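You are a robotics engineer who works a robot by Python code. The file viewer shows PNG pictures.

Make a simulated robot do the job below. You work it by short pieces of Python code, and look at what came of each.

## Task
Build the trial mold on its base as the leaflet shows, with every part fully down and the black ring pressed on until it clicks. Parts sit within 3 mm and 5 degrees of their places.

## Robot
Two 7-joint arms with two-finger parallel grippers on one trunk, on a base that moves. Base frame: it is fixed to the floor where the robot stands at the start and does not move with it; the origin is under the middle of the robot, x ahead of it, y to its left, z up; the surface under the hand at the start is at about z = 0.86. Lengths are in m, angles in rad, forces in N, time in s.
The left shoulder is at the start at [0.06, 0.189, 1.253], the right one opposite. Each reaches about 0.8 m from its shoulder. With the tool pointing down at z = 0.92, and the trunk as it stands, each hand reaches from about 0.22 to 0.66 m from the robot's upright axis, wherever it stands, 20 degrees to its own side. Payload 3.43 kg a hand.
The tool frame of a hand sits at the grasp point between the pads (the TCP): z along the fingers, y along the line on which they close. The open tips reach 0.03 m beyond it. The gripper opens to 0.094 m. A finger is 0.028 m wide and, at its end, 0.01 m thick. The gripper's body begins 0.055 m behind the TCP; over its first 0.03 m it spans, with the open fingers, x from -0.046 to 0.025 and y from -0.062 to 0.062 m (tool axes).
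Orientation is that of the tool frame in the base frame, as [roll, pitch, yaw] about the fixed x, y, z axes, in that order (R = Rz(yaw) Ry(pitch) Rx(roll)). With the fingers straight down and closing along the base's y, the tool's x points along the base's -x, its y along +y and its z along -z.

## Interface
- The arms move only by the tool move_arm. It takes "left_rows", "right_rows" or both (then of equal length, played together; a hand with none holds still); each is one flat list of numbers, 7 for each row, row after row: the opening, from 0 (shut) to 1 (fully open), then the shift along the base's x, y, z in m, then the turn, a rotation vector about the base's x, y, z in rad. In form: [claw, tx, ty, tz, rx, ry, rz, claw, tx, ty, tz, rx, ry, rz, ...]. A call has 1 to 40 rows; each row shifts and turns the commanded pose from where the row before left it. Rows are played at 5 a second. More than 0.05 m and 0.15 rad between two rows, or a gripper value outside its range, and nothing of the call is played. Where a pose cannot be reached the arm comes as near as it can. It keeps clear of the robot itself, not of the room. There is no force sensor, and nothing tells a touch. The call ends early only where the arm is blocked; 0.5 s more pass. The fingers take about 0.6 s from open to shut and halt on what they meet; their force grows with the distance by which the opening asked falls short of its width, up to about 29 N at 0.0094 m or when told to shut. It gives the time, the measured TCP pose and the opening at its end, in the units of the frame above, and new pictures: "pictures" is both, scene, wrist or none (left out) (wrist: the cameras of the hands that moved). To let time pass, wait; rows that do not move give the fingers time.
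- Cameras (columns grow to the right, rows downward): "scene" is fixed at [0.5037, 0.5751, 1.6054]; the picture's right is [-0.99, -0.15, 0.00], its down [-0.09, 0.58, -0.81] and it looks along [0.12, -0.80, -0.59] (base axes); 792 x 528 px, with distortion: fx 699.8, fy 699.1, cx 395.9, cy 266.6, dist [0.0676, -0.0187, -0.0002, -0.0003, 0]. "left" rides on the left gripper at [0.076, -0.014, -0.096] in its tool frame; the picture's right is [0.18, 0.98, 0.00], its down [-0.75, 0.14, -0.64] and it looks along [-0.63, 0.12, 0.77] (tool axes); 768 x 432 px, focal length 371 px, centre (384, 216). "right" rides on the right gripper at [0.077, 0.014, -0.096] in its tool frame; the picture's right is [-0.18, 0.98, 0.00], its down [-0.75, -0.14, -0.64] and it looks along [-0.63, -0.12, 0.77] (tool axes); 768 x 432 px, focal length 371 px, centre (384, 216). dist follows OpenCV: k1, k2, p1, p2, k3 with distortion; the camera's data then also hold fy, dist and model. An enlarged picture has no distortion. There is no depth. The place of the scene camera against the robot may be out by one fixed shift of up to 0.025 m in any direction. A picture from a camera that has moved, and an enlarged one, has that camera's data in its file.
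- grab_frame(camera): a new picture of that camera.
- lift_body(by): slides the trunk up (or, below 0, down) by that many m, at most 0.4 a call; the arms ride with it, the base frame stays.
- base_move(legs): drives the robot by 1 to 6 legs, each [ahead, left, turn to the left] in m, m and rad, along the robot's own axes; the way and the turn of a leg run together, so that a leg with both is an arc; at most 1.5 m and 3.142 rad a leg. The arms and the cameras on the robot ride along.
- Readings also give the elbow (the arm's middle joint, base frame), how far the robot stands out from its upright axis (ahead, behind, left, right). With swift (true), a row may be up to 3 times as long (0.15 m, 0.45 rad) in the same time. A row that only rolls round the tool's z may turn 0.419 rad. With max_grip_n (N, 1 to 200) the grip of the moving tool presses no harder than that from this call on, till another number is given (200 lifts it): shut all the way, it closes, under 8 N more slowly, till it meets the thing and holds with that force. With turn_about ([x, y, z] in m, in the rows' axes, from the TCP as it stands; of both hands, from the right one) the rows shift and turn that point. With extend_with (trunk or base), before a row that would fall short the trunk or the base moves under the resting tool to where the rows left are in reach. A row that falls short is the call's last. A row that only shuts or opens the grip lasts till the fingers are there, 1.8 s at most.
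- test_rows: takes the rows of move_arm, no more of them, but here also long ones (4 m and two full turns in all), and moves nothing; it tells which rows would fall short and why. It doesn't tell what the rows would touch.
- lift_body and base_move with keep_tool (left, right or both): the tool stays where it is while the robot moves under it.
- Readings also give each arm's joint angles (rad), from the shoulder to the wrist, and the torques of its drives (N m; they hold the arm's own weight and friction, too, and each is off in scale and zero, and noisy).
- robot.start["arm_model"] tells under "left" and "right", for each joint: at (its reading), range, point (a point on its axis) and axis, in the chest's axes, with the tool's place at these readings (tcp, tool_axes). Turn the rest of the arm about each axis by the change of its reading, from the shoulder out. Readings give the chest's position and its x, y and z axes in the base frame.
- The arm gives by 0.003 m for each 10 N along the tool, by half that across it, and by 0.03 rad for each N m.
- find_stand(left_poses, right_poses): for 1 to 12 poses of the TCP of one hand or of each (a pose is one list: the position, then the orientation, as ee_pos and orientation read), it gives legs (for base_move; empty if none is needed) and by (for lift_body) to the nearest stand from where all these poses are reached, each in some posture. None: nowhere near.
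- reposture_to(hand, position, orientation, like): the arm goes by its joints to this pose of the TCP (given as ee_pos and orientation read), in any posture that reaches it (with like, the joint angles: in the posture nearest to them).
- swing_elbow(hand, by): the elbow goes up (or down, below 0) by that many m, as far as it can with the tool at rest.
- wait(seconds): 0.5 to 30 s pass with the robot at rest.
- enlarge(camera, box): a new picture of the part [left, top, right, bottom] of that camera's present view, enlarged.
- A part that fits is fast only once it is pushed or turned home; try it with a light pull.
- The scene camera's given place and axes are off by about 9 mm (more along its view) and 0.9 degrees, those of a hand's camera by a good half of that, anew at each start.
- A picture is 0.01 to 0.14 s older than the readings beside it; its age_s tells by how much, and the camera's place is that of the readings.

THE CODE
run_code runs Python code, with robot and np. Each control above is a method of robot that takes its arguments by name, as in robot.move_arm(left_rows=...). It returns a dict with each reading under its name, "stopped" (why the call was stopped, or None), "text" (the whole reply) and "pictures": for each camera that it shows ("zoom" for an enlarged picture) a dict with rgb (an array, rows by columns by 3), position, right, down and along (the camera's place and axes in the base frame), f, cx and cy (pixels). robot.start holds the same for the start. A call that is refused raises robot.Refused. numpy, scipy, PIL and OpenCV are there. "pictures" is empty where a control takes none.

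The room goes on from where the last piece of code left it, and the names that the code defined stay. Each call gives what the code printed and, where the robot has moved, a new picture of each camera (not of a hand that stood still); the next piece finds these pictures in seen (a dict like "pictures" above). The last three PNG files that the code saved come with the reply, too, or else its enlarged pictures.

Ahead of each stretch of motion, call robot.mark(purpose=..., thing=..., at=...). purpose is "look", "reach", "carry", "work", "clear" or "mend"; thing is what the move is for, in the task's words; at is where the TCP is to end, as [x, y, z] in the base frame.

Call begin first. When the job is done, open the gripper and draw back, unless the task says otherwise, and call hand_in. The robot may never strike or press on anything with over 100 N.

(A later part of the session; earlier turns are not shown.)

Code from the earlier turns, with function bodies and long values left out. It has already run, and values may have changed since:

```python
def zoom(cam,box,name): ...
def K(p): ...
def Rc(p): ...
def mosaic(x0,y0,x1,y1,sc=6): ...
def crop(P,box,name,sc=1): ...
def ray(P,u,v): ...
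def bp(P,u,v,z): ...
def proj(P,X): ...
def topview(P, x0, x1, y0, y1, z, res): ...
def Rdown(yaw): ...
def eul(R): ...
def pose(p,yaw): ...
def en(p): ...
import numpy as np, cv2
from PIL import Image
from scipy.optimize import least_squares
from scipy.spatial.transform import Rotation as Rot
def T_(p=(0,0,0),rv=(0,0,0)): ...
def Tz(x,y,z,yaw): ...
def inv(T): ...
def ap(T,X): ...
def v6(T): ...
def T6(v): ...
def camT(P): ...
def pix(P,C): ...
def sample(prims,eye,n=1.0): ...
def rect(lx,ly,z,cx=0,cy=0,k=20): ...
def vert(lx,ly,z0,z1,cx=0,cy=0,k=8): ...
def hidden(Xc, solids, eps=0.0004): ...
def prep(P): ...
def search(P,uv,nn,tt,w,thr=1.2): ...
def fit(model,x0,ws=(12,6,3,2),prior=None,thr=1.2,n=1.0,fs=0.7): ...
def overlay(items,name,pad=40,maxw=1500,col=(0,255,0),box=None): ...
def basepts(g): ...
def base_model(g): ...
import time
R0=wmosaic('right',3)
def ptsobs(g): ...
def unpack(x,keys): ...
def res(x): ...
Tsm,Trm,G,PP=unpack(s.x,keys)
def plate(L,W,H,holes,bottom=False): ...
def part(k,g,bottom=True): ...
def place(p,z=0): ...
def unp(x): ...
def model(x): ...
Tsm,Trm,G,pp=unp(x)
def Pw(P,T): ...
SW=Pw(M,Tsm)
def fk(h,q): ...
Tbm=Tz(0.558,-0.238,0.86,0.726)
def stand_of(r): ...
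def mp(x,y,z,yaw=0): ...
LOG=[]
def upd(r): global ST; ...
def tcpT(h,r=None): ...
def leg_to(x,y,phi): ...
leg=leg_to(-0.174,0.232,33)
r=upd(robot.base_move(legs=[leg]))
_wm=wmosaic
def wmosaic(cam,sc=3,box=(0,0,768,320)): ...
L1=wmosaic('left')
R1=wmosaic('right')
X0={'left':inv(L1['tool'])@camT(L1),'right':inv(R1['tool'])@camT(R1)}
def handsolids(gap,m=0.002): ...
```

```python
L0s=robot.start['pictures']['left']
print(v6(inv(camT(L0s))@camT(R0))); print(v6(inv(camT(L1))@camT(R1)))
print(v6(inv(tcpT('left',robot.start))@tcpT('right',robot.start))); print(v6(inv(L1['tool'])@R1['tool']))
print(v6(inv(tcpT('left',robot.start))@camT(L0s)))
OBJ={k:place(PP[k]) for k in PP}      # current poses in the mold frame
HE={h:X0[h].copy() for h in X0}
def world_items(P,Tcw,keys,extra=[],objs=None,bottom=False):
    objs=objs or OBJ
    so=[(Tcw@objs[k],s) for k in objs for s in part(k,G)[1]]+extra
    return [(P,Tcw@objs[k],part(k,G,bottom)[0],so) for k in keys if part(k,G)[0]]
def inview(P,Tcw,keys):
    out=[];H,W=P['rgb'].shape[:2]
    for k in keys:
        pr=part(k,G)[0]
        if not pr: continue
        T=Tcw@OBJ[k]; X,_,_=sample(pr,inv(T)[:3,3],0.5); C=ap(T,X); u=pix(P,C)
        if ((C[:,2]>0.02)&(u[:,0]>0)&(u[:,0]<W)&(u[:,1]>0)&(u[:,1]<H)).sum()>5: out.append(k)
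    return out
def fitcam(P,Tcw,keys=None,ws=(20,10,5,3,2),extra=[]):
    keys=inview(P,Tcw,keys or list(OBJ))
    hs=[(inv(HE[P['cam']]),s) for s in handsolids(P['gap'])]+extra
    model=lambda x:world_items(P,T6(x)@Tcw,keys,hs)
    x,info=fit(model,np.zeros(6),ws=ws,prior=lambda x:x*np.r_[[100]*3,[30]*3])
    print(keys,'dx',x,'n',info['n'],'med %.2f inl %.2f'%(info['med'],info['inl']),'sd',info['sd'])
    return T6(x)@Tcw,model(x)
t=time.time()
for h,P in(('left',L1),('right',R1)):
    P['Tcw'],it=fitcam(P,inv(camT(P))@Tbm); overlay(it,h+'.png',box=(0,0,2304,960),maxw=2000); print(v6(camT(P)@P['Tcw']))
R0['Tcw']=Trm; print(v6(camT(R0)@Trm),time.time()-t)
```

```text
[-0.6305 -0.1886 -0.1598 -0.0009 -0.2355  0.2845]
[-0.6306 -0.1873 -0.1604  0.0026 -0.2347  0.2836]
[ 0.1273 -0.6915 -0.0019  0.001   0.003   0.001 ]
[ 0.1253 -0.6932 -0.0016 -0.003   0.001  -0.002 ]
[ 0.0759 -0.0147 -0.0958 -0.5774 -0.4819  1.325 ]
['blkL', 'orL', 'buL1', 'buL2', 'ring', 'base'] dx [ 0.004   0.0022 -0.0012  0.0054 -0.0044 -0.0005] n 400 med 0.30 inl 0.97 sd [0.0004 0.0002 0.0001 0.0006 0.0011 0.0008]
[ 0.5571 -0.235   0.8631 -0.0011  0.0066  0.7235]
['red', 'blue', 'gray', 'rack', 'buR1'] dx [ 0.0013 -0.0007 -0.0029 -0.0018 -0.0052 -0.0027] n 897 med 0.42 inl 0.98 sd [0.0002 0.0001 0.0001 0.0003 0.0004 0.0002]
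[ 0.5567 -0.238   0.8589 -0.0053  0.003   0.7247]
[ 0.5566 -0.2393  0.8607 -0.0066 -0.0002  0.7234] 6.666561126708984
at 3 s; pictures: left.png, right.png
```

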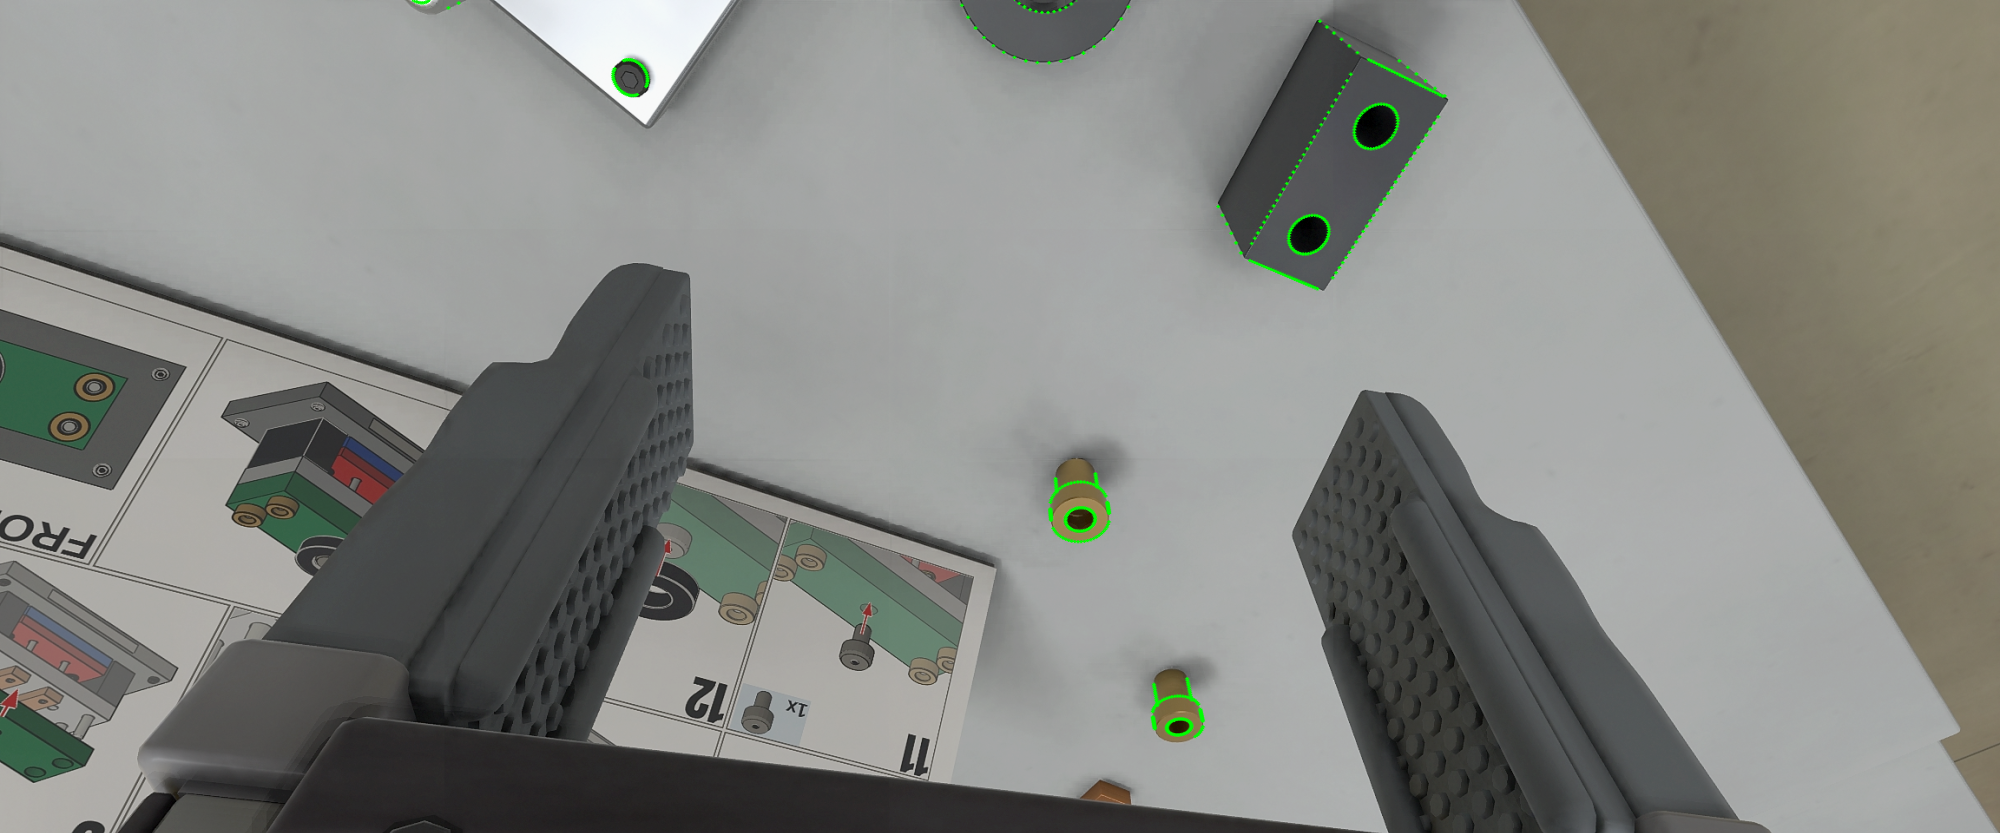

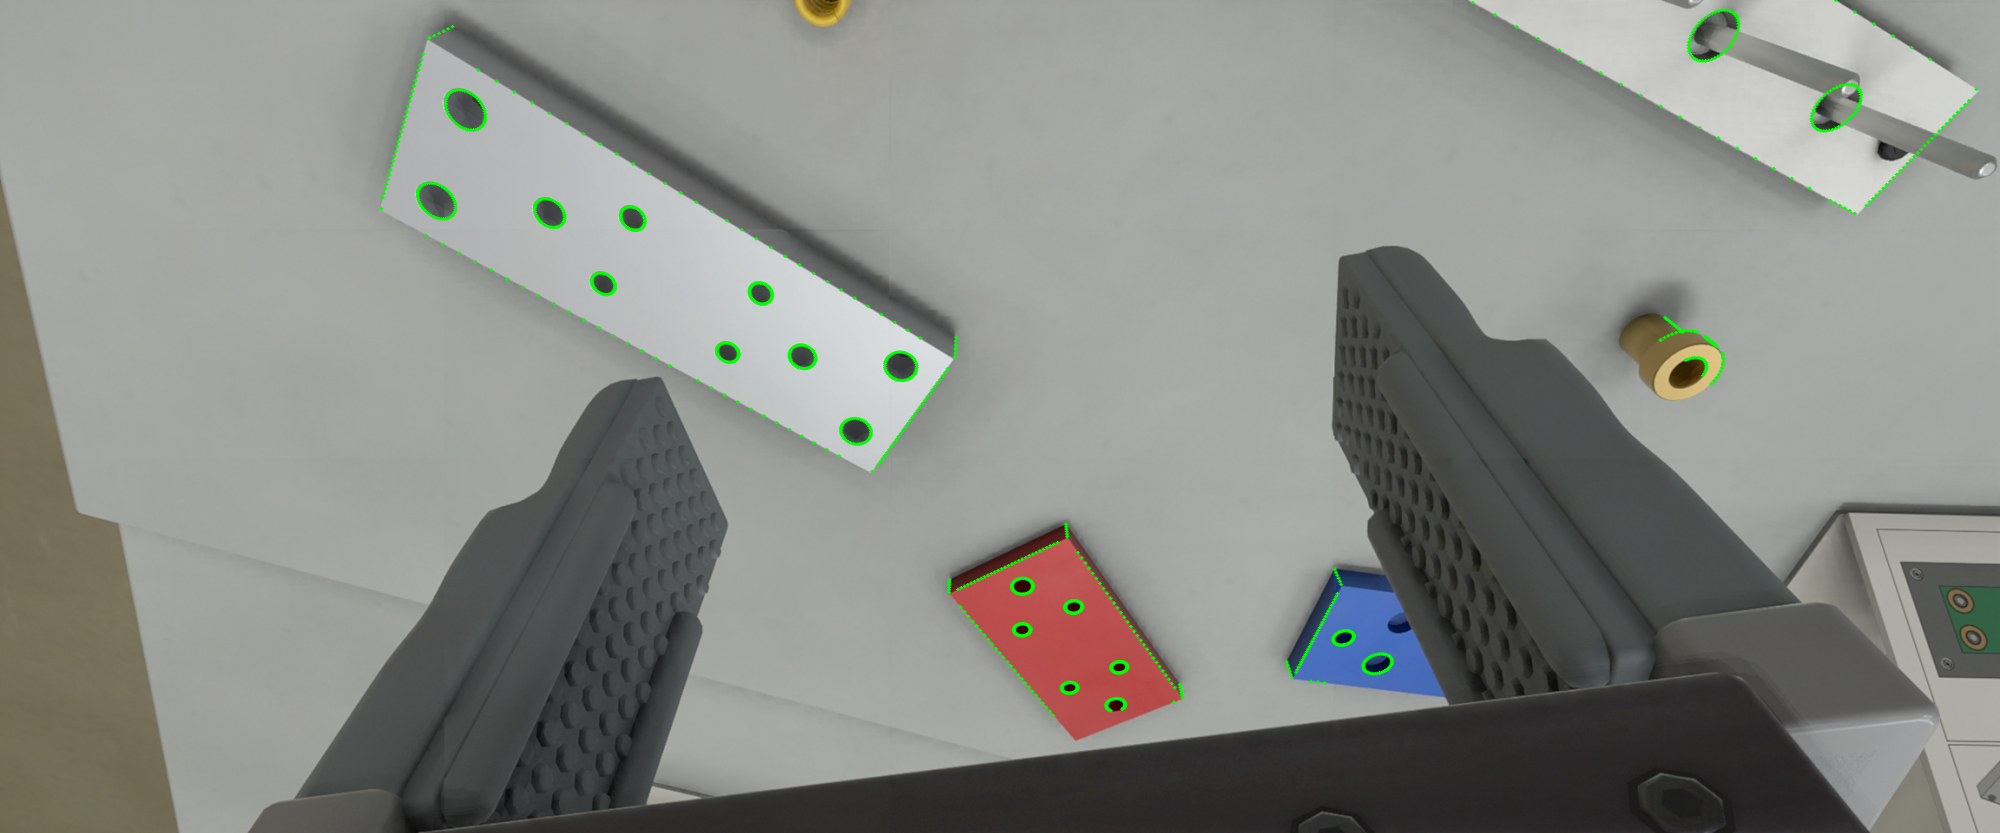

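```python
def tiles(lst,name,sc=3,cols=4,gamma=0.6):
    ims=[]
    for P,(u,v),r in lst:
        im=cv2.getRectSubPix(P['rgb'],(2*r,2*r),(u-0.5,v-0.5)); im=cv2.resize(im,None,fx=sc,fy=sc,interpolation=cv2.INTER_CUBIC)
        im=(255*(im/255.)**gamma).astype(np.uint8); c=int(r*sc+sc/2)
        for k in range(-r//10,r//10+1):
            cv2.line(im,(c+k*10*sc,0),(c+k*10*sc,8),(255,0,0)); cv2.line(im,(0,c+k*10*sc),(8,c+k*10*sc),(255,0,0))
        cv2.drawMarker(im,(c,c),(255,0,0),cv2.MARKER_CROSS,10); cv2.putText(im,'%d,%d'%(u,v),(12,24),0,0.6,(255,255,0),2); ims.append(im)
    while len(ims)%cols: ims.append(ims[0]*0)
    Image.fromarray(np.vstack([np.hstack(ims[i:i+cols]) for i in range(0,len(ims),cols)])).save(name)
tiles([(R1,p,50) for p in [(760,436),(839,603),(1543,297),(1535,495)]]+[(L1,p,50) for p in [(794,317),(798,510),(1572,451),(1489,617)]],'a.png',sc=4)
def szoom(c,w=132):
    p=robot.enlarge(camera='scene',box=[c[0]-w/2,c[1]-w/3,c[0]+w/2,c[1]+w/3])['pictures']['zoom']; p['cx']-=0.0; return p
Z=szoom((330,288),150); Image.fromarray(cv2.resize(Z['rgb'],None,fx=2,fy=2,interpolation=cv2.INTER_CUBIC)).save('b.png')
```

```text
at 3 s; pictures: a.png, b.png
```

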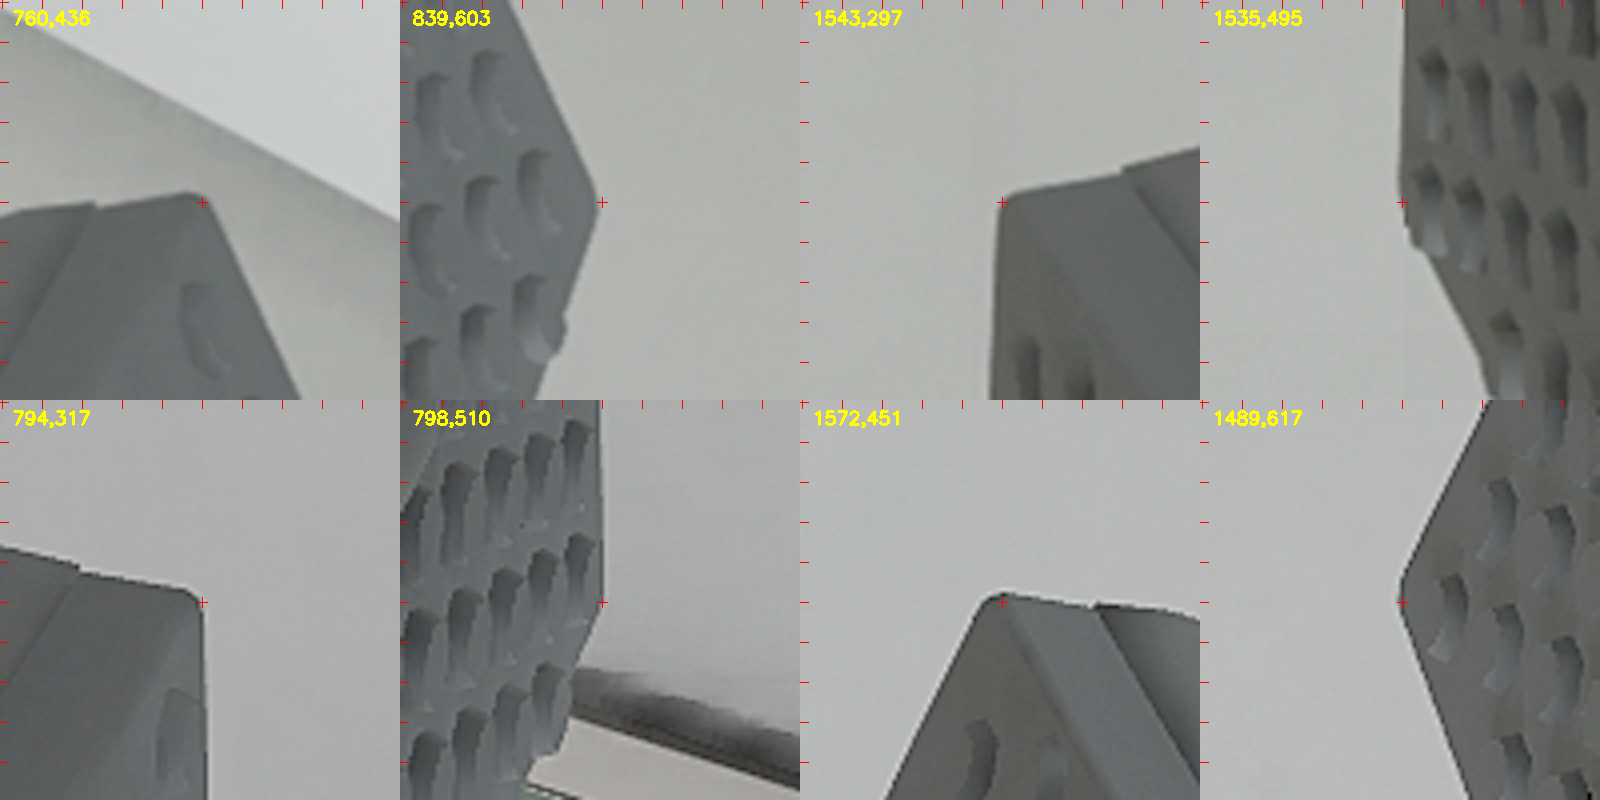

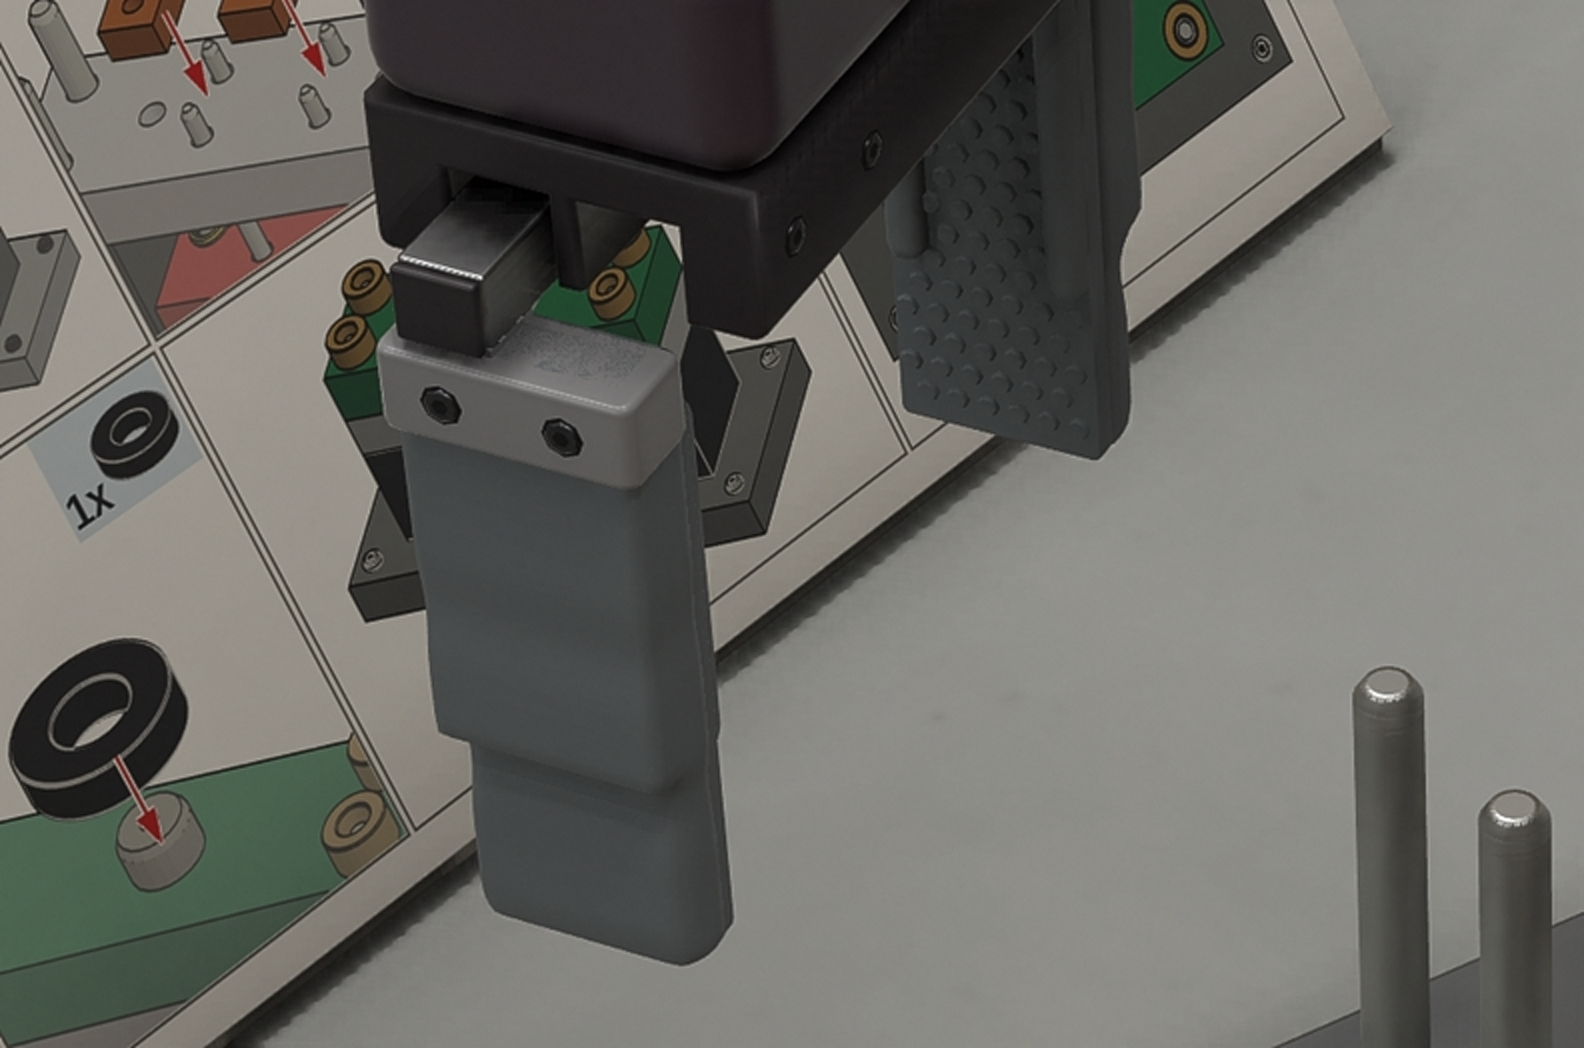

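```python
FC={'right':[((1,-1),(760,432.5)),((-1,-1),(839.5,602)),((1,1),(1542.5,295.5)),((-1,1),(1534.5,493))],
    'left':[((1,-1),(794,314.5)),((-1,-1),(798,510)),((1,1),(1570,448)),((-1,1),(1487.5,615.5))]}
KP={'f':R1['f'],'cx':R1['cx'],'cy':R1['cy']}
def nomT(pos,r,d,a): return camT(dict(position=np.array(pos),right=np.array(r),down=np.array(d),along=np.array(a)))
X0['left']=T6((v6(X0['left'])+v6(inv(tcpT('left',robot.start))@camT(L0s)))/2); X0['right']=T6((v6(X0['right'])+v6(inv(R0['tool'])@camT(R0)))/2)
CAL=[]   # (hand, tool pose in base, Tcw, weight)
def addcal(P,w=1.0,tool=None):
    h=P['cam']; A=P['tool']; B=camT(P)@inv(X0[h]); Tm=A@T6(v6(inv(A)@B)/2)
    CAL.append((h,Tm if tool is None else tool,P['Tcw'],w))
for P in(R0,R1,L1): addcal(P)
Zs=dict(f=Z['f']*2,cx=Z['cx']*2,cy=Z['cy']*2)
def calib(verbose=True):
    global Tbm,HE
    def un(x): return {'left':X0['left']@T6(x[:6]),'right':X0['right']@T6(x[6:12])},Tz(*x[12:16])
    def res(x):
        he,B=un(x); hw,hg=x[16:18]; r=[x[:12]/np.tile([.004]*3+[.007]*3,2),[(hw-.014)/.0005,(hg-.0475)/.0004]]
        for h in FC: r.append((pix(KP,ap(inv(he[h]),[(a*hw,b*hg,.03) for (a,b),_ in FC[h]]))-[u for _,u in FC[h]]).ravel()/1.5)
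        Tt=inv(L1['Tcw'])@inv(he['left'])
        r.append((pix(Zs,ap(Tsm@Tt,[(-hw,-hg,.03),(hw,-hg,.03),(hw,hg,.03)]))-[(902,409),(1099,461),(734,922)]).ravel()/4)
        for h,Tt,Tcw,w in CAL: r.append(w*v6(inv(Tt)@B@inv(Tcw)@inv(he[h]))/np.r_[[.0007]*3,[.002]*3])
        return np.concatenate(r)
    s=least_squares(res,np.r_[np.zeros(12),0.557,-0.238,0.86,0.724,.014,.0475],x_scale=1e-3,loss='soft_l1',f_scale=2)
    HE,Tbm=un(s.x)
    if verbose:
        print('dL',s.x[:6],'dR',s.x[6:12],'Tbm',s.x[12:16],'pad',s.x[16:]); print('finger res',s.fun[14:36].round(1))
        for h,Tt,Tcw,w in CAL[-8:]: print(h,(v6(inv(inv(Tbm)@Tt))*0+v6(inv(Tt)@Tbm@inv(Tcw)@inv(HE[h])))*1000)
calib()
```

```text
dL [-0.0026 -0.001   0.0019 -0.0053  0.0039  0.0009] dR [0.0006 0.0015 0.0032 0.0024 0.005  0.0026] Tbm [ 0.5591 -0.2366  0.8601  0.7257] pad [0.0137 0.0481]
finger res [ 0.5 -0.4 -0.3  0.2 -0.  -0.3 -0.2  0.7  0.3 -0.3  0.  -0.  -0.3 -0.1  0.2 -0.6 -0.1 -0.8 -0.5 -1.  -1.3 -0.4]
right [-0.7135 -0.3052 -0.3496 -0.2689  0.1252 -1.5727]
right [0.7657 0.2615 0.2946 0.1306 0.3213 0.7906]
left [ 0.0189 -0.135   0.0525 -0.916  -0.3988 -0.1956]
at 3 s; pictures: none, as the robot has not moved
```

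```python
lib3=r'''
def toolW(x,y,z,yaw):
    T=np.eye(4); T[:3,:3]=Rdown(yaw); T[:3,3]=(x,y,z); return T
def yaw_of(T): return np.arctan2(-T[1,0],-T[0,0])
def desc(T):
    y=yaw_of(T); t=Rot.from_matrix(T[:3,:3]@Rdown(y).T).as_rotvec()
    return 'xyz mm %s yaw %.4f tilt %s'%(np.round(T[:3,3]*1000,2),y,t[:2].round(4))
def plan(h,via,Tend,g=None,speeds=None,rad=0.04,rs=(0.0,1.0),gs=(0.0,1.0),dyaw=None,acc=0.018,T0=None,g0=None):
    """path in the mold frame from EST[h] through via points to Tend. returns rows (n,7) in base axes"""
    T0=EST[h] if T0 is None else T0; g0=GR[h] if g0 is None else g0; g=g0 if g is None else g
    W=[T0[:3,3]]+[np.array(v,float) for v in via]+[Tend[:3,3]]; ns=len(W)-1
    sp=list(speeds) if speeds is not None else [0.045]*ns
    pts=[W[0]];V=[sp[0]]; cur=W[0]
    for i in range(ns):
        a,b=W[i],W[i+1]; L=np.linalg.norm(b-a)
        if i<ns-1:
            c=W[i+2]; L2=np.linalg.norm(c-b); rr=rad[i] if np.ndim(rad) else rad
            p0=b-(b-a)/max(L,1e-9)*min(rr,L*(0.5 if i>0 else 0.8)); p1=b+(c-b)/max(L2,1e-9)*min(rr,L2*(0.5 if i<ns-2 else 0.8))
        else: p0=b
        for t in np.linspace(0,1,60)[1:]: pts.append(cur+(p0-cur)*t); V.append(sp[i])
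        if i<ns-1:
            for t in np.linspace(0,1,40)[1:]: pts.append((1-t)**2*p0+2*t*(1-t)*b+t*t*p1); V.append(sp[i]*(1-t)+sp[i+1]*t)
            cur=p1
    pts=np.array(pts);V=np.array(V); ds=np.linalg.norm(np.diff(pts,axis=0),axis=1)+1e-9; s=np.r_[0,np.cumsum(ds)]; u=s/s[-1]
    dy=(yaw_of(Tend)-yaw_of(T0)+np.pi)%(2*np.pi)-np.pi if dyaw is None else dyaw
    Rz=lambda a:Rot.from_euler('z',a).as_matrix()
    rv=Rot.from_matrix(Tend[:3,:3]@(Rz(dy)@T0[:3,:3]).T).as_rotvec()
    def ramp(u,r):
        t=np.clip((u-r[0])/(r[1]-r[0]),0,1); return 0.6*t+0.4*t*t*(3-2*t)
    w=ramp(u,rs); ang=abs(dy)+np.linalg.norm(rv)
    V[1:]=np.minimum(V[1:],0.14*ds/np.maximum(np.diff(w)*ang,1e-12)); V[0]=V[-1]=min(0.002,V.min())
    for i in range(1,len(V)): V[i]=min(V[i],np.sqrt(V[i-1]**2+2*acc*ds[i-1]))
    for i in range(len(V)-2,-1,-1): V[i]=min(V[i],np.sqrt(V[i+1]**2+2*acc*ds[i]))
    tt=np.r_[0,np.cumsum(2*ds/(V[1:]+V[:-1]))]; n=max(1,int(np.ceil(tt[-1]-0.05))); tk=np.linspace(0,tt[-1],n+1)
    uk=np.interp(tk,tt,u); pk=np.c_[[np.interp(tk,tt,pts[:,j]) for j in range(3)]].T; wk=ramp(uk,rs); gk=g0+(g-g0)*ramp(uk,gs)
    Rk=[Rot.from_rotvec(rv*a).as_matrix()@Rz(dy*a) for a in wk]; B=Tbm[:3,:3]
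    return np.array([np.r_[gk[i+1],B@(pk[i+1]-pk[i]),B@Rot.from_matrix(Rk[i+1]@Rk[i].T).as_rotvec()] for i in range(n)])
def griprow(g,n=1): return np.array([[g,0,0,0,0,0,0]]*n,float)
def after(T,rows):
    T=T.copy(); B=Tbm[:3,:3].T
    for r in rows: T[:3,3]+=B@r[1:4]; T[:3,:3]=Rot.from_rotvec(B@r[4:7]).as_matrix()@T[:3,:3]
    return T
def readW(h): return inv(Tbm)@tcpT(h)
def test(h,rows):
    r=robot.test_rows(**{h+'_rows':rows[:40].ravel().tolist()}); return r['text']
def run(h,rows,**kw):
    rows=np.array(rows); rows[:,0]=np.clip(rows[:,0],0,1)
    for i in range(0,len(rows),40):
        rr=rows[i:i+40]
        r=upd(robot.move_arm(**{h+'_rows':rr.ravel().tolist()},**kw))
        EST[h]=after(EST[h],rr); CMD[h]=after(CMD[h],rr); GR[h]=float(rr[-1,0])
        if r['stopped']: print('STOPPED',r['text']); raise RuntimeError('stopped')
    print('t %.1f rows %d gap %.1f'%(r['time'],len(rows),r[h+'_finger_gap']*1000),'q',r[h+'_joint angles'],'chest z',r['chest position'][2]); print(' est ',desc(EST[h])); print(' read',desc(readW(h)))
    ex=[l for l in r['text'].split('\n') if ':' not in l or not any(l.startswith(k) for k in r)]
    if ex: print(' msg',ex)
    return r
def mark(purpose,thing,T): robot.mark(purpose=purpose,thing=thing,at=ap(Tbm,T[:3,3]).round(4).tolist())
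def op(mm): return mm/94.1
'''
exec(lib3)
EST={'left':inv(L1['Tcw'])@inv(HE['left']),'right':inv(R1['Tcw'])@inv(HE['right'])}
for h in EST: print(desc(EST[h])); EST[h]=toolW(*EST[h][:3,3],yaw_of(EST[h]))
CMD={h:EST[h].copy() for h in EST}; GR={'left':1.0,'right':1.0}
p=PP['blkL']; Tg=toolW(p[0],p[1],0.05,p[2]+np.pi/2); Th=Tg.copy(); Th[2,3]=0.095
rows=plan('left',[(p[0],p[1],0.16)],Th,g=op(80),rad=0.06,rs=(0,0.9)); print(len(rows),test('left',rows))
```

```text
xyz mm [184.15  32.4  225.43] yaw -0.9901 tilt [ 0.0023 -0.0013]
xyz mm [-464.13 -241.52  226.35] yaw -0.9896 tilt [ 0.0054 -0.0004]
12 every row is in reach
at 3 s; pictures: scene
```

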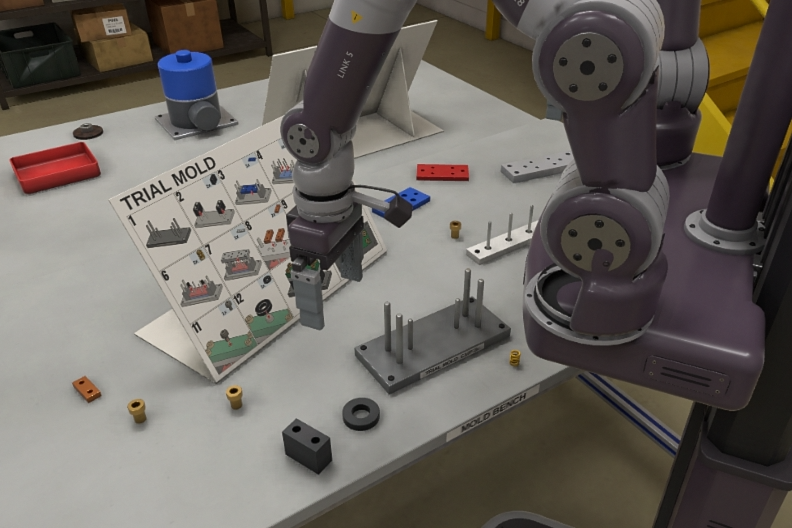

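```python
mark('reach','black spacer block',Tg)
run('left',rows)
def look(h,keys=None,sc=2,box=(0,0,768,320),ws=(14,7,4,2),extra=[],name='w.png',cal=True):
    P=wmosaic(h,sc,box); Tcw0=inv(EST[h]@HE[h])
    P['Tcw'],it=fitcam(P,Tcw0,keys,ws,extra)
    if name: overlay(it,name,box=(0,0,P['rgb'].shape[1],P['rgb'].shape[0]),maxw=1536)
    V=inv(P['Tcw'])@inv(HE[h]); print(' vis ',desc(V)); P['V']=V
    if cal: addcal(P)
    return P
P=look('left')
```

```text
t 6.3 rows 12 gap 79.9 q [0.319, 0.55, 0.586, 1.843, -0.003, 0.166, 1.056] chest z 1.2522
 est  xyz mm [262.88  84.86  95.  ] yaw 0.3825 tilt [0. 0.]
 read xyz mm [260.92  86.85  96.94] yaw 0.3809 tilt [0.0048 0.003 ]
['blkL', 'buL2'] dx [-0.01   -0.0029  0.001  -0.0002  0.0399  0.0005] n 178 med 0.42 inl 0.92 sd [0.0003 0.0007 0.0002 0.0044 0.002  0.0008]
 vis  xyz mm [261.6   90.25  97.33] yaw 0.3572 tilt [-0.0263 -0.016 ]
at 6 s; pictures: scene, left, w.png
```

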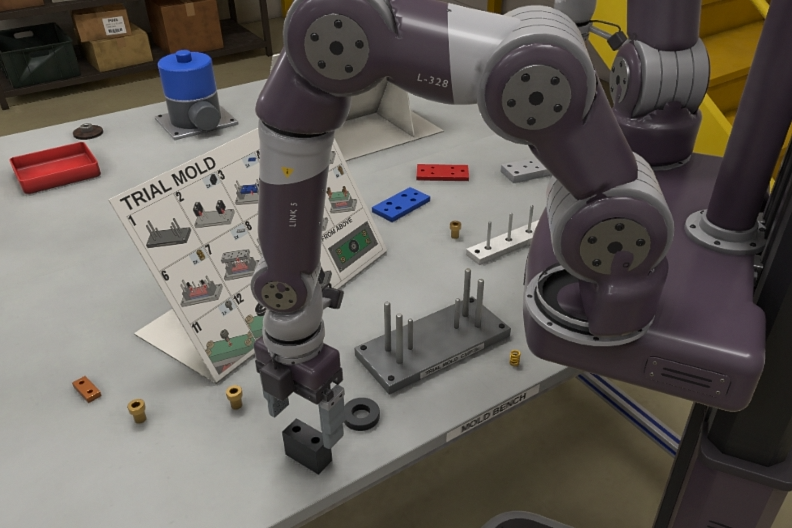

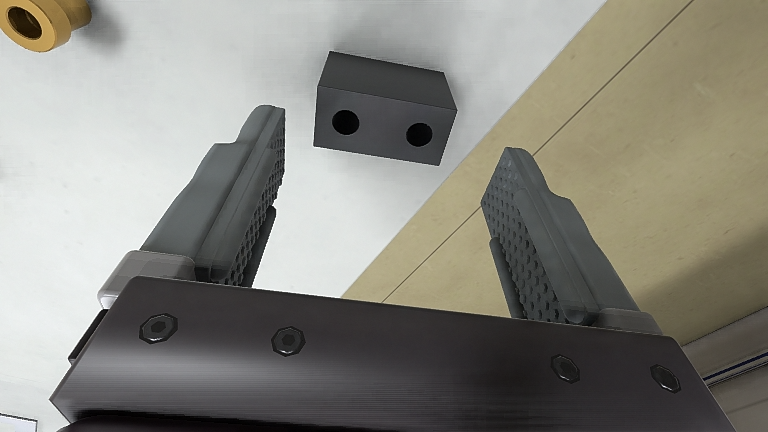

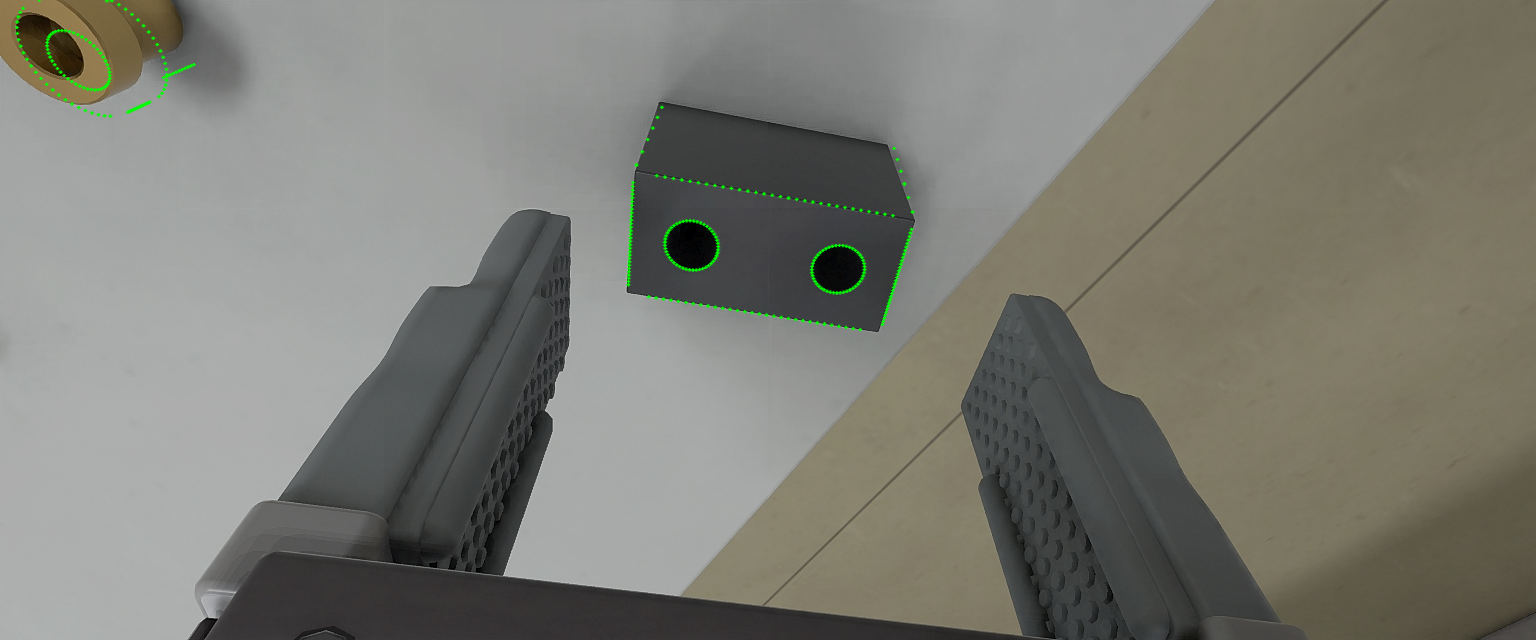

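```python
CAL.pop()
def readavg(P):
    h=P['cam']; A=P['tool']; B=camT(P)@inv(X0[h]); return inv(Tbm)@A@T6(v6(inv(A)@B)/2)
def fittool(P,Tt,keys=None,ws=(16,10,6,3,2),extra=[],sig=(0.0015,0.003)):
    h=P['cam']; keys=inview(P,inv(Tt@HE[h]),keys or list(OBJ))
    hs=[(inv(HE[h]),s) for s in handsolids(P['gap'])]+extra
    model=lambda x:world_items(P,inv(Tt@T6(x)@HE[h]),keys,hs,bottom=True)
    x,info=fit(model,np.zeros(6),ws=ws[:-2],prior=lambda x:x/np.r_[[sig[0]]*3,[sig[1]]*3]*5)
    x,info=fit(model,x,ws=ws[-2:],prior=lambda x:x/np.r_[[sig[0]]*3,[sig[1]]*3]*1.5)
    print(keys,'dx',(x*1000).round(1),'n',info['n'],'med %.2f inl %.2f'%(info['med'],info['inl']),'sd',(info['sd']*1000).round(2))
    return Tt@T6(x),model(x)
def look(h,keys=None,sc=2,box=(0,0,768,320),ws=(16,10,6,3,2),extra=[],name='w.png',cal=True,P=None):
    P=P or wmosaic(h,sc,box)
    V,it=fittool(P,readavg(P),keys,ws,extra); P['V']=V; P['Tcw']=inv(V@HE[h])
    if name: overlay(it,name,box=(0,0,P['rgb'].shape[1],P['rgb'].shape[0]),maxw=1536)
    print(' rd2 ',desc(readavg(P))); print(' vis ',desc(V))
    if cal: addcal(P)
    return P
P=look('left',P=P)
```

```text
['blkL', 'buL2'] dx [-1.9  0.8  0.3  0.5 -1.8 -3.7] n 230 med 0.32 inl 0.99 sd [0.11 0.07 0.12 0.88 1.45 0.5 ]
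 rd2  xyz mm [261.09  87.1   97.37] yaw 0.3802 tilt [0.0049 0.003 ]
 vis  xyz mm [262.59  88.58  97.1 ] yaw 0.3839 tilt [0.0052 0.0012]
at 6 s; pictures: w.png
```

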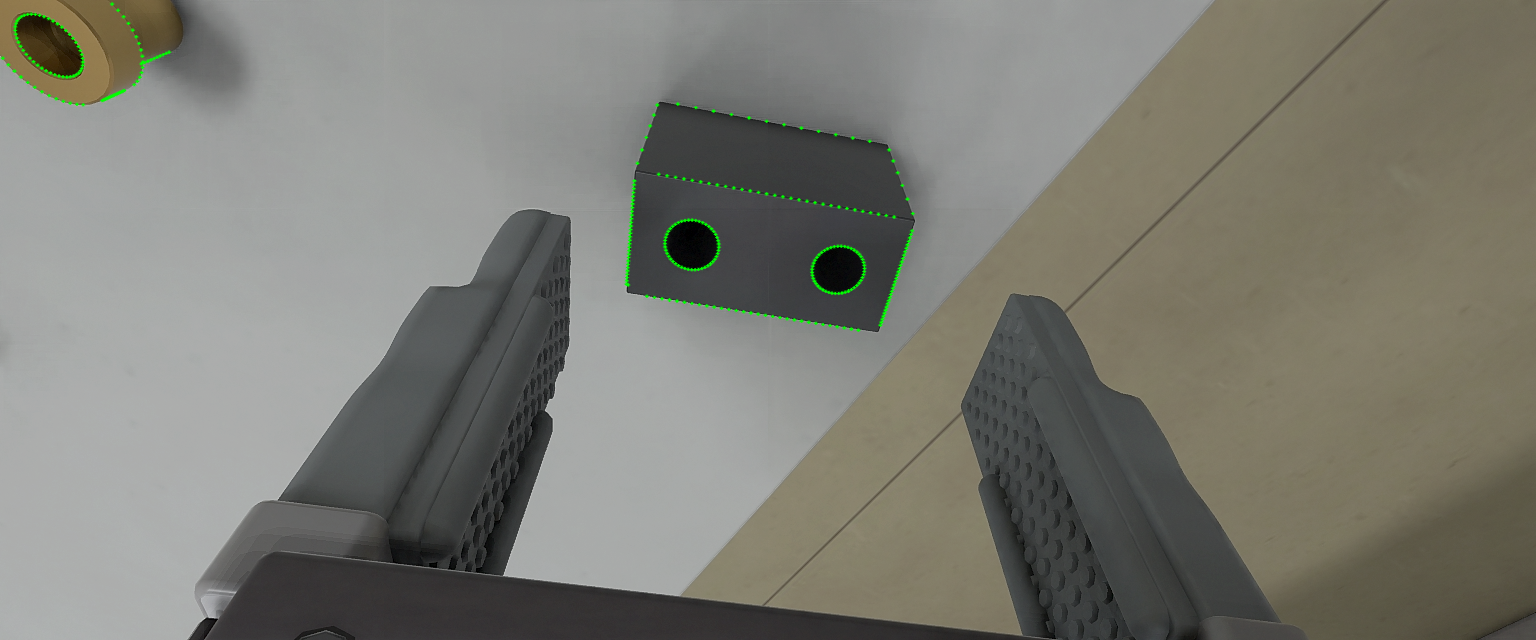

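```python
calib()
EST['left']=inv(P['Tcw'])@inv(HE['left']); print(desc(EST['left']))
rows=plan('left',[(Tg[0,3],Tg[1,3],0.08)],Tg,speeds=[0.02,0.02],rad=0.01,rs=(0,0.6))
run('left',np.vstack([rows,griprow(0)]))
P=wmosaic('left',2); Image.fromarray(P['rgb']).save('w.png')
```

```text
dL [-0.0027 -0.0011  0.0021 -0.006   0.0042  0.0003] dR [0.0006 0.0015 0.0034 0.0024 0.0047 0.003 ] Tbm [ 0.5593 -0.2371  0.86    0.7249] pad [0.0137 0.048 ]
finger res [ 0.6 -0.2 -0.1  0.2 -0.1 -0.4 -0.1  0.6  0.4 -0.6  0.1 -0.3 -0.1  0.   0.3 -0.5  0.1 -0.9 -0.3 -1.1 -1.1 -0.7]
right [-0.5566 -0.5219 -0.3955 -0.2676  0.1554 -1.2898]
right [ 1.0031 -0.1201  0.2483  0.1302  0.3505  1.0735]
left [-0.2561 -0.6403 -0.0414 -0.9334  0.2836  1.2199]
left [-1.4497  0.2733  0.1792  0.4781 -1.1258 -2.2766]
xyz mm [262.51  88.54  97.26] yaw 0.3832 tilt [0.0049 0.0018]
t 8.4 rows 5 gap 57.8 q [0.314, 0.696, 0.616, 1.745, 0.003, 0.084, 1.054] chest z 1.2515
 est  xyz mm [262.88  84.86  50.  ] yaw 0.3825 tilt [-0. -0.]
 read xyz mm [263.61  83.39  51.01] yaw 0.3837 tilt [-0.0004 -0.0034]
at 8 s; pictures: scene, left, w.png
```

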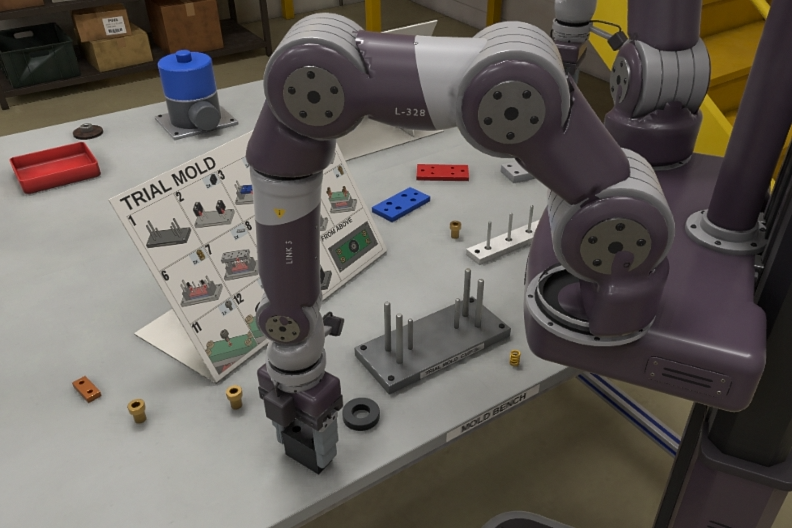

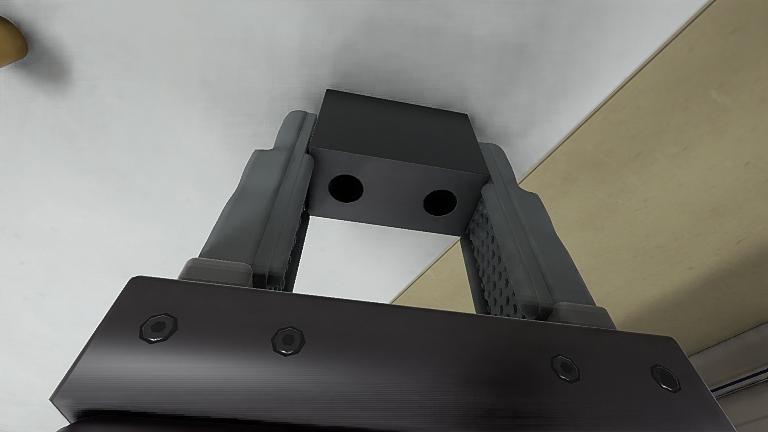

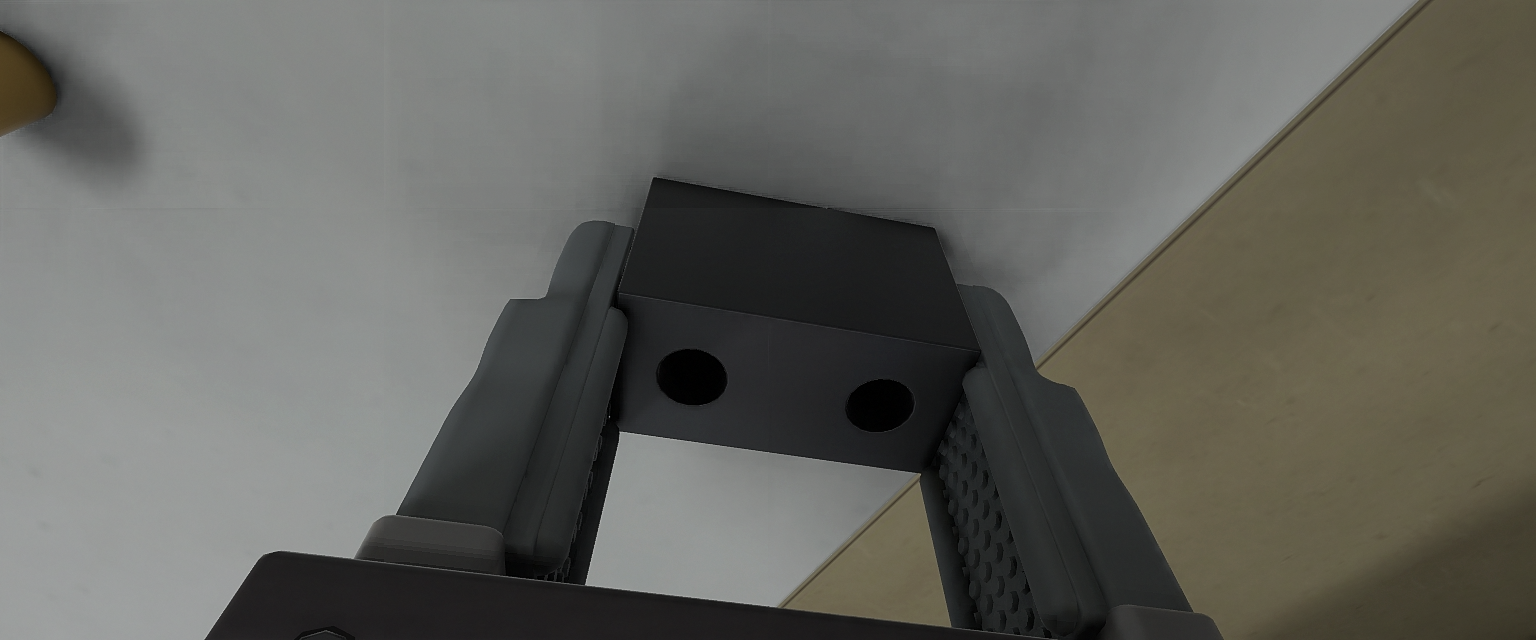

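```python
def szoomW(X,w=132):
    u=proj(SW,np.array(X))[0]/6
    u=np.clip(u,[w/2,w/3],[792-w/2,528-w/3]); P=szoom((float(u[0]),float(u[1])),w); P['cam']='scene'; return P
HELD={}
def gripsolids(gap,m=0.001):
    s=[('b',(-0.05,-0.066,-0.085),(0.027,0.066,-0.053))]
    for a in(1,-1):
        for (z0,z1,t,w,i) in((0.0,0.03+m,0.012,0.014,0.0),(-0.055,0.006,0.021,0.017,0.002)):
            y=sorted([a*(gap/2-m-i),a*(gap/2+t+m)]); s.append(('b',(-w-m,y[0],z0),(w+m,y[1],z1)))
    return s
ARMS=[('b',(-0.065,-0.05,-0.2),(0.04,0.05,-0.08)),('b',(0.05,-0.04,-0.14),(0.11,0.04,-0.08)),('y',0,0,0.05,-0.45,-0.1)]
def measure(h,key,wkeys=None,scene=True,sc=2,box=(0,0,768,320),ws=(12,7,4,2),P=None,Z=None,sig=(0.001,0.01),zw=132,zc=None,T0=None,name='w.png',bottom=True):
    P=P or wmosaic(h,sc,box); Tt=readavg(P) if T0 is None else T0; H0=HELD[h][1]
    if scene and Z is None: Z=szoomW((Tt@H0)[:3,3] if zc is None else zc,zw)
    wk=inview(P,inv(Tt@HE[h]),wkeys if wkeys is not None else list(OBJ)); pr,so=part(key,G,bottom); gs=gripsolids(P['gap'])
    def model(x):
        T=Tt@T6(x[:6]); Ho=H0@T6(x[6:12]); C=inv(HE[h])
        ex=[(C,s) for s in gs]+[(C@Ho,s) for s in so]
        it=world_items(P,C@inv(T),wk,ex,bottom=True)+[(P,C@Ho,pr,ex)]
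        if scene:
            ex=[(Tsm@T,s) for s in gs+ARMS]+[(Tsm@T@Ho,s) for s in so]+[(Tsm@OBJ[k],s) for k in wk for s in part(k,G)[1]]
            it.append((Z,Tsm@T@Ho,pr,ex))
        return it
    sg=np.r_[[.0015]*3,[.003]*3,[sig[0]]*3,[sig[1]]*3]
    x,info=fit(model,np.zeros(12),ws=ws[:-2],prior=lambda x:x/sg*4)
    x,info=fit(model,x,ws=ws[-2:],prior=lambda x:x/sg*1.0)
    it=model(x); print(wk,'dx',(x*1000).round(1),'n',[int(o[2].sum()) for o in info['obs']],'med %.2f inl %.2f'%(info['med'],info['inl']),'sd',(info['sd']*1000).round(2))
    a=overlay(it,None,box=(0,0,P['rgb'].shape[1],P['rgb'].shape[0]),maxw=1400)
    if scene:
        b=overlay(it[-1:],None,box=(0,0,Z['rgb'].shape[1],Z['rgb'].shape[0]),maxw=1000)
        b=np.pad(b,((0,0),(0,max(0,a.shape[1]-b.shape[1])),(0,0))); a=np.pad(a,((0,0),(0,b.shape[1]-a.shape[1]),(0,0))); a=np.vstack([a,b])
    Image.fromarray(a).save(name)
    V=Tt@T6(x[:6]); Ho=H0@T6(x[6:12]); P['V']=V; P['Tcw']=inv(V@HE[h]); P['Z']=Z; P['Ho']=Ho
    print(' rd2 ',desc(readavg(P))); print(' vis ',desc(V)); print(' part',odesc(V@Ho)); print(' in hand',(Ho[:3,3]*1000).round(2))
    return P
def odesc(T):
    y=np.arctan2(T[1,0],T[0,0]); return 'xyz mm %s yaw %.4f lean %s'%(np.round(T[:3,3]*1000,2),y,T[:2,2].round(4))
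def take(h,key): HELD[h]=(key,inv(EST[h])@OBJ.pop(key))
take('left','blkL')
P=measure('left','blkL',P=P)
```

```text
[] dx [-0.2  0.7  0.8 -0.   0.   1.3  0.  -0.9 -0.9 -6.7  2.2  0.2] n [119, 15] med 0.26 inl 0.96 sd [0.66 0.67 1.17 2.91 2.98 2.67 0.11 0.11 0.14 1.74 2.62 2.17]
 rd2  xyz mm [263.21  83.57  50.87] yaw 0.3830 tilt [-0.0005 -0.0025]
 vis  xyz mm [263.1   84.28  50.07] yaw 0.3818 tilt [-0.0005 -0.0025]
 part xyz mm [262.37  83.89  -0.88] yaw -1.1888 lean [0.0045 0.0009]
 in hand [ 0.93 -0.01 50.94]
at 8 s; pictures: w.png
```

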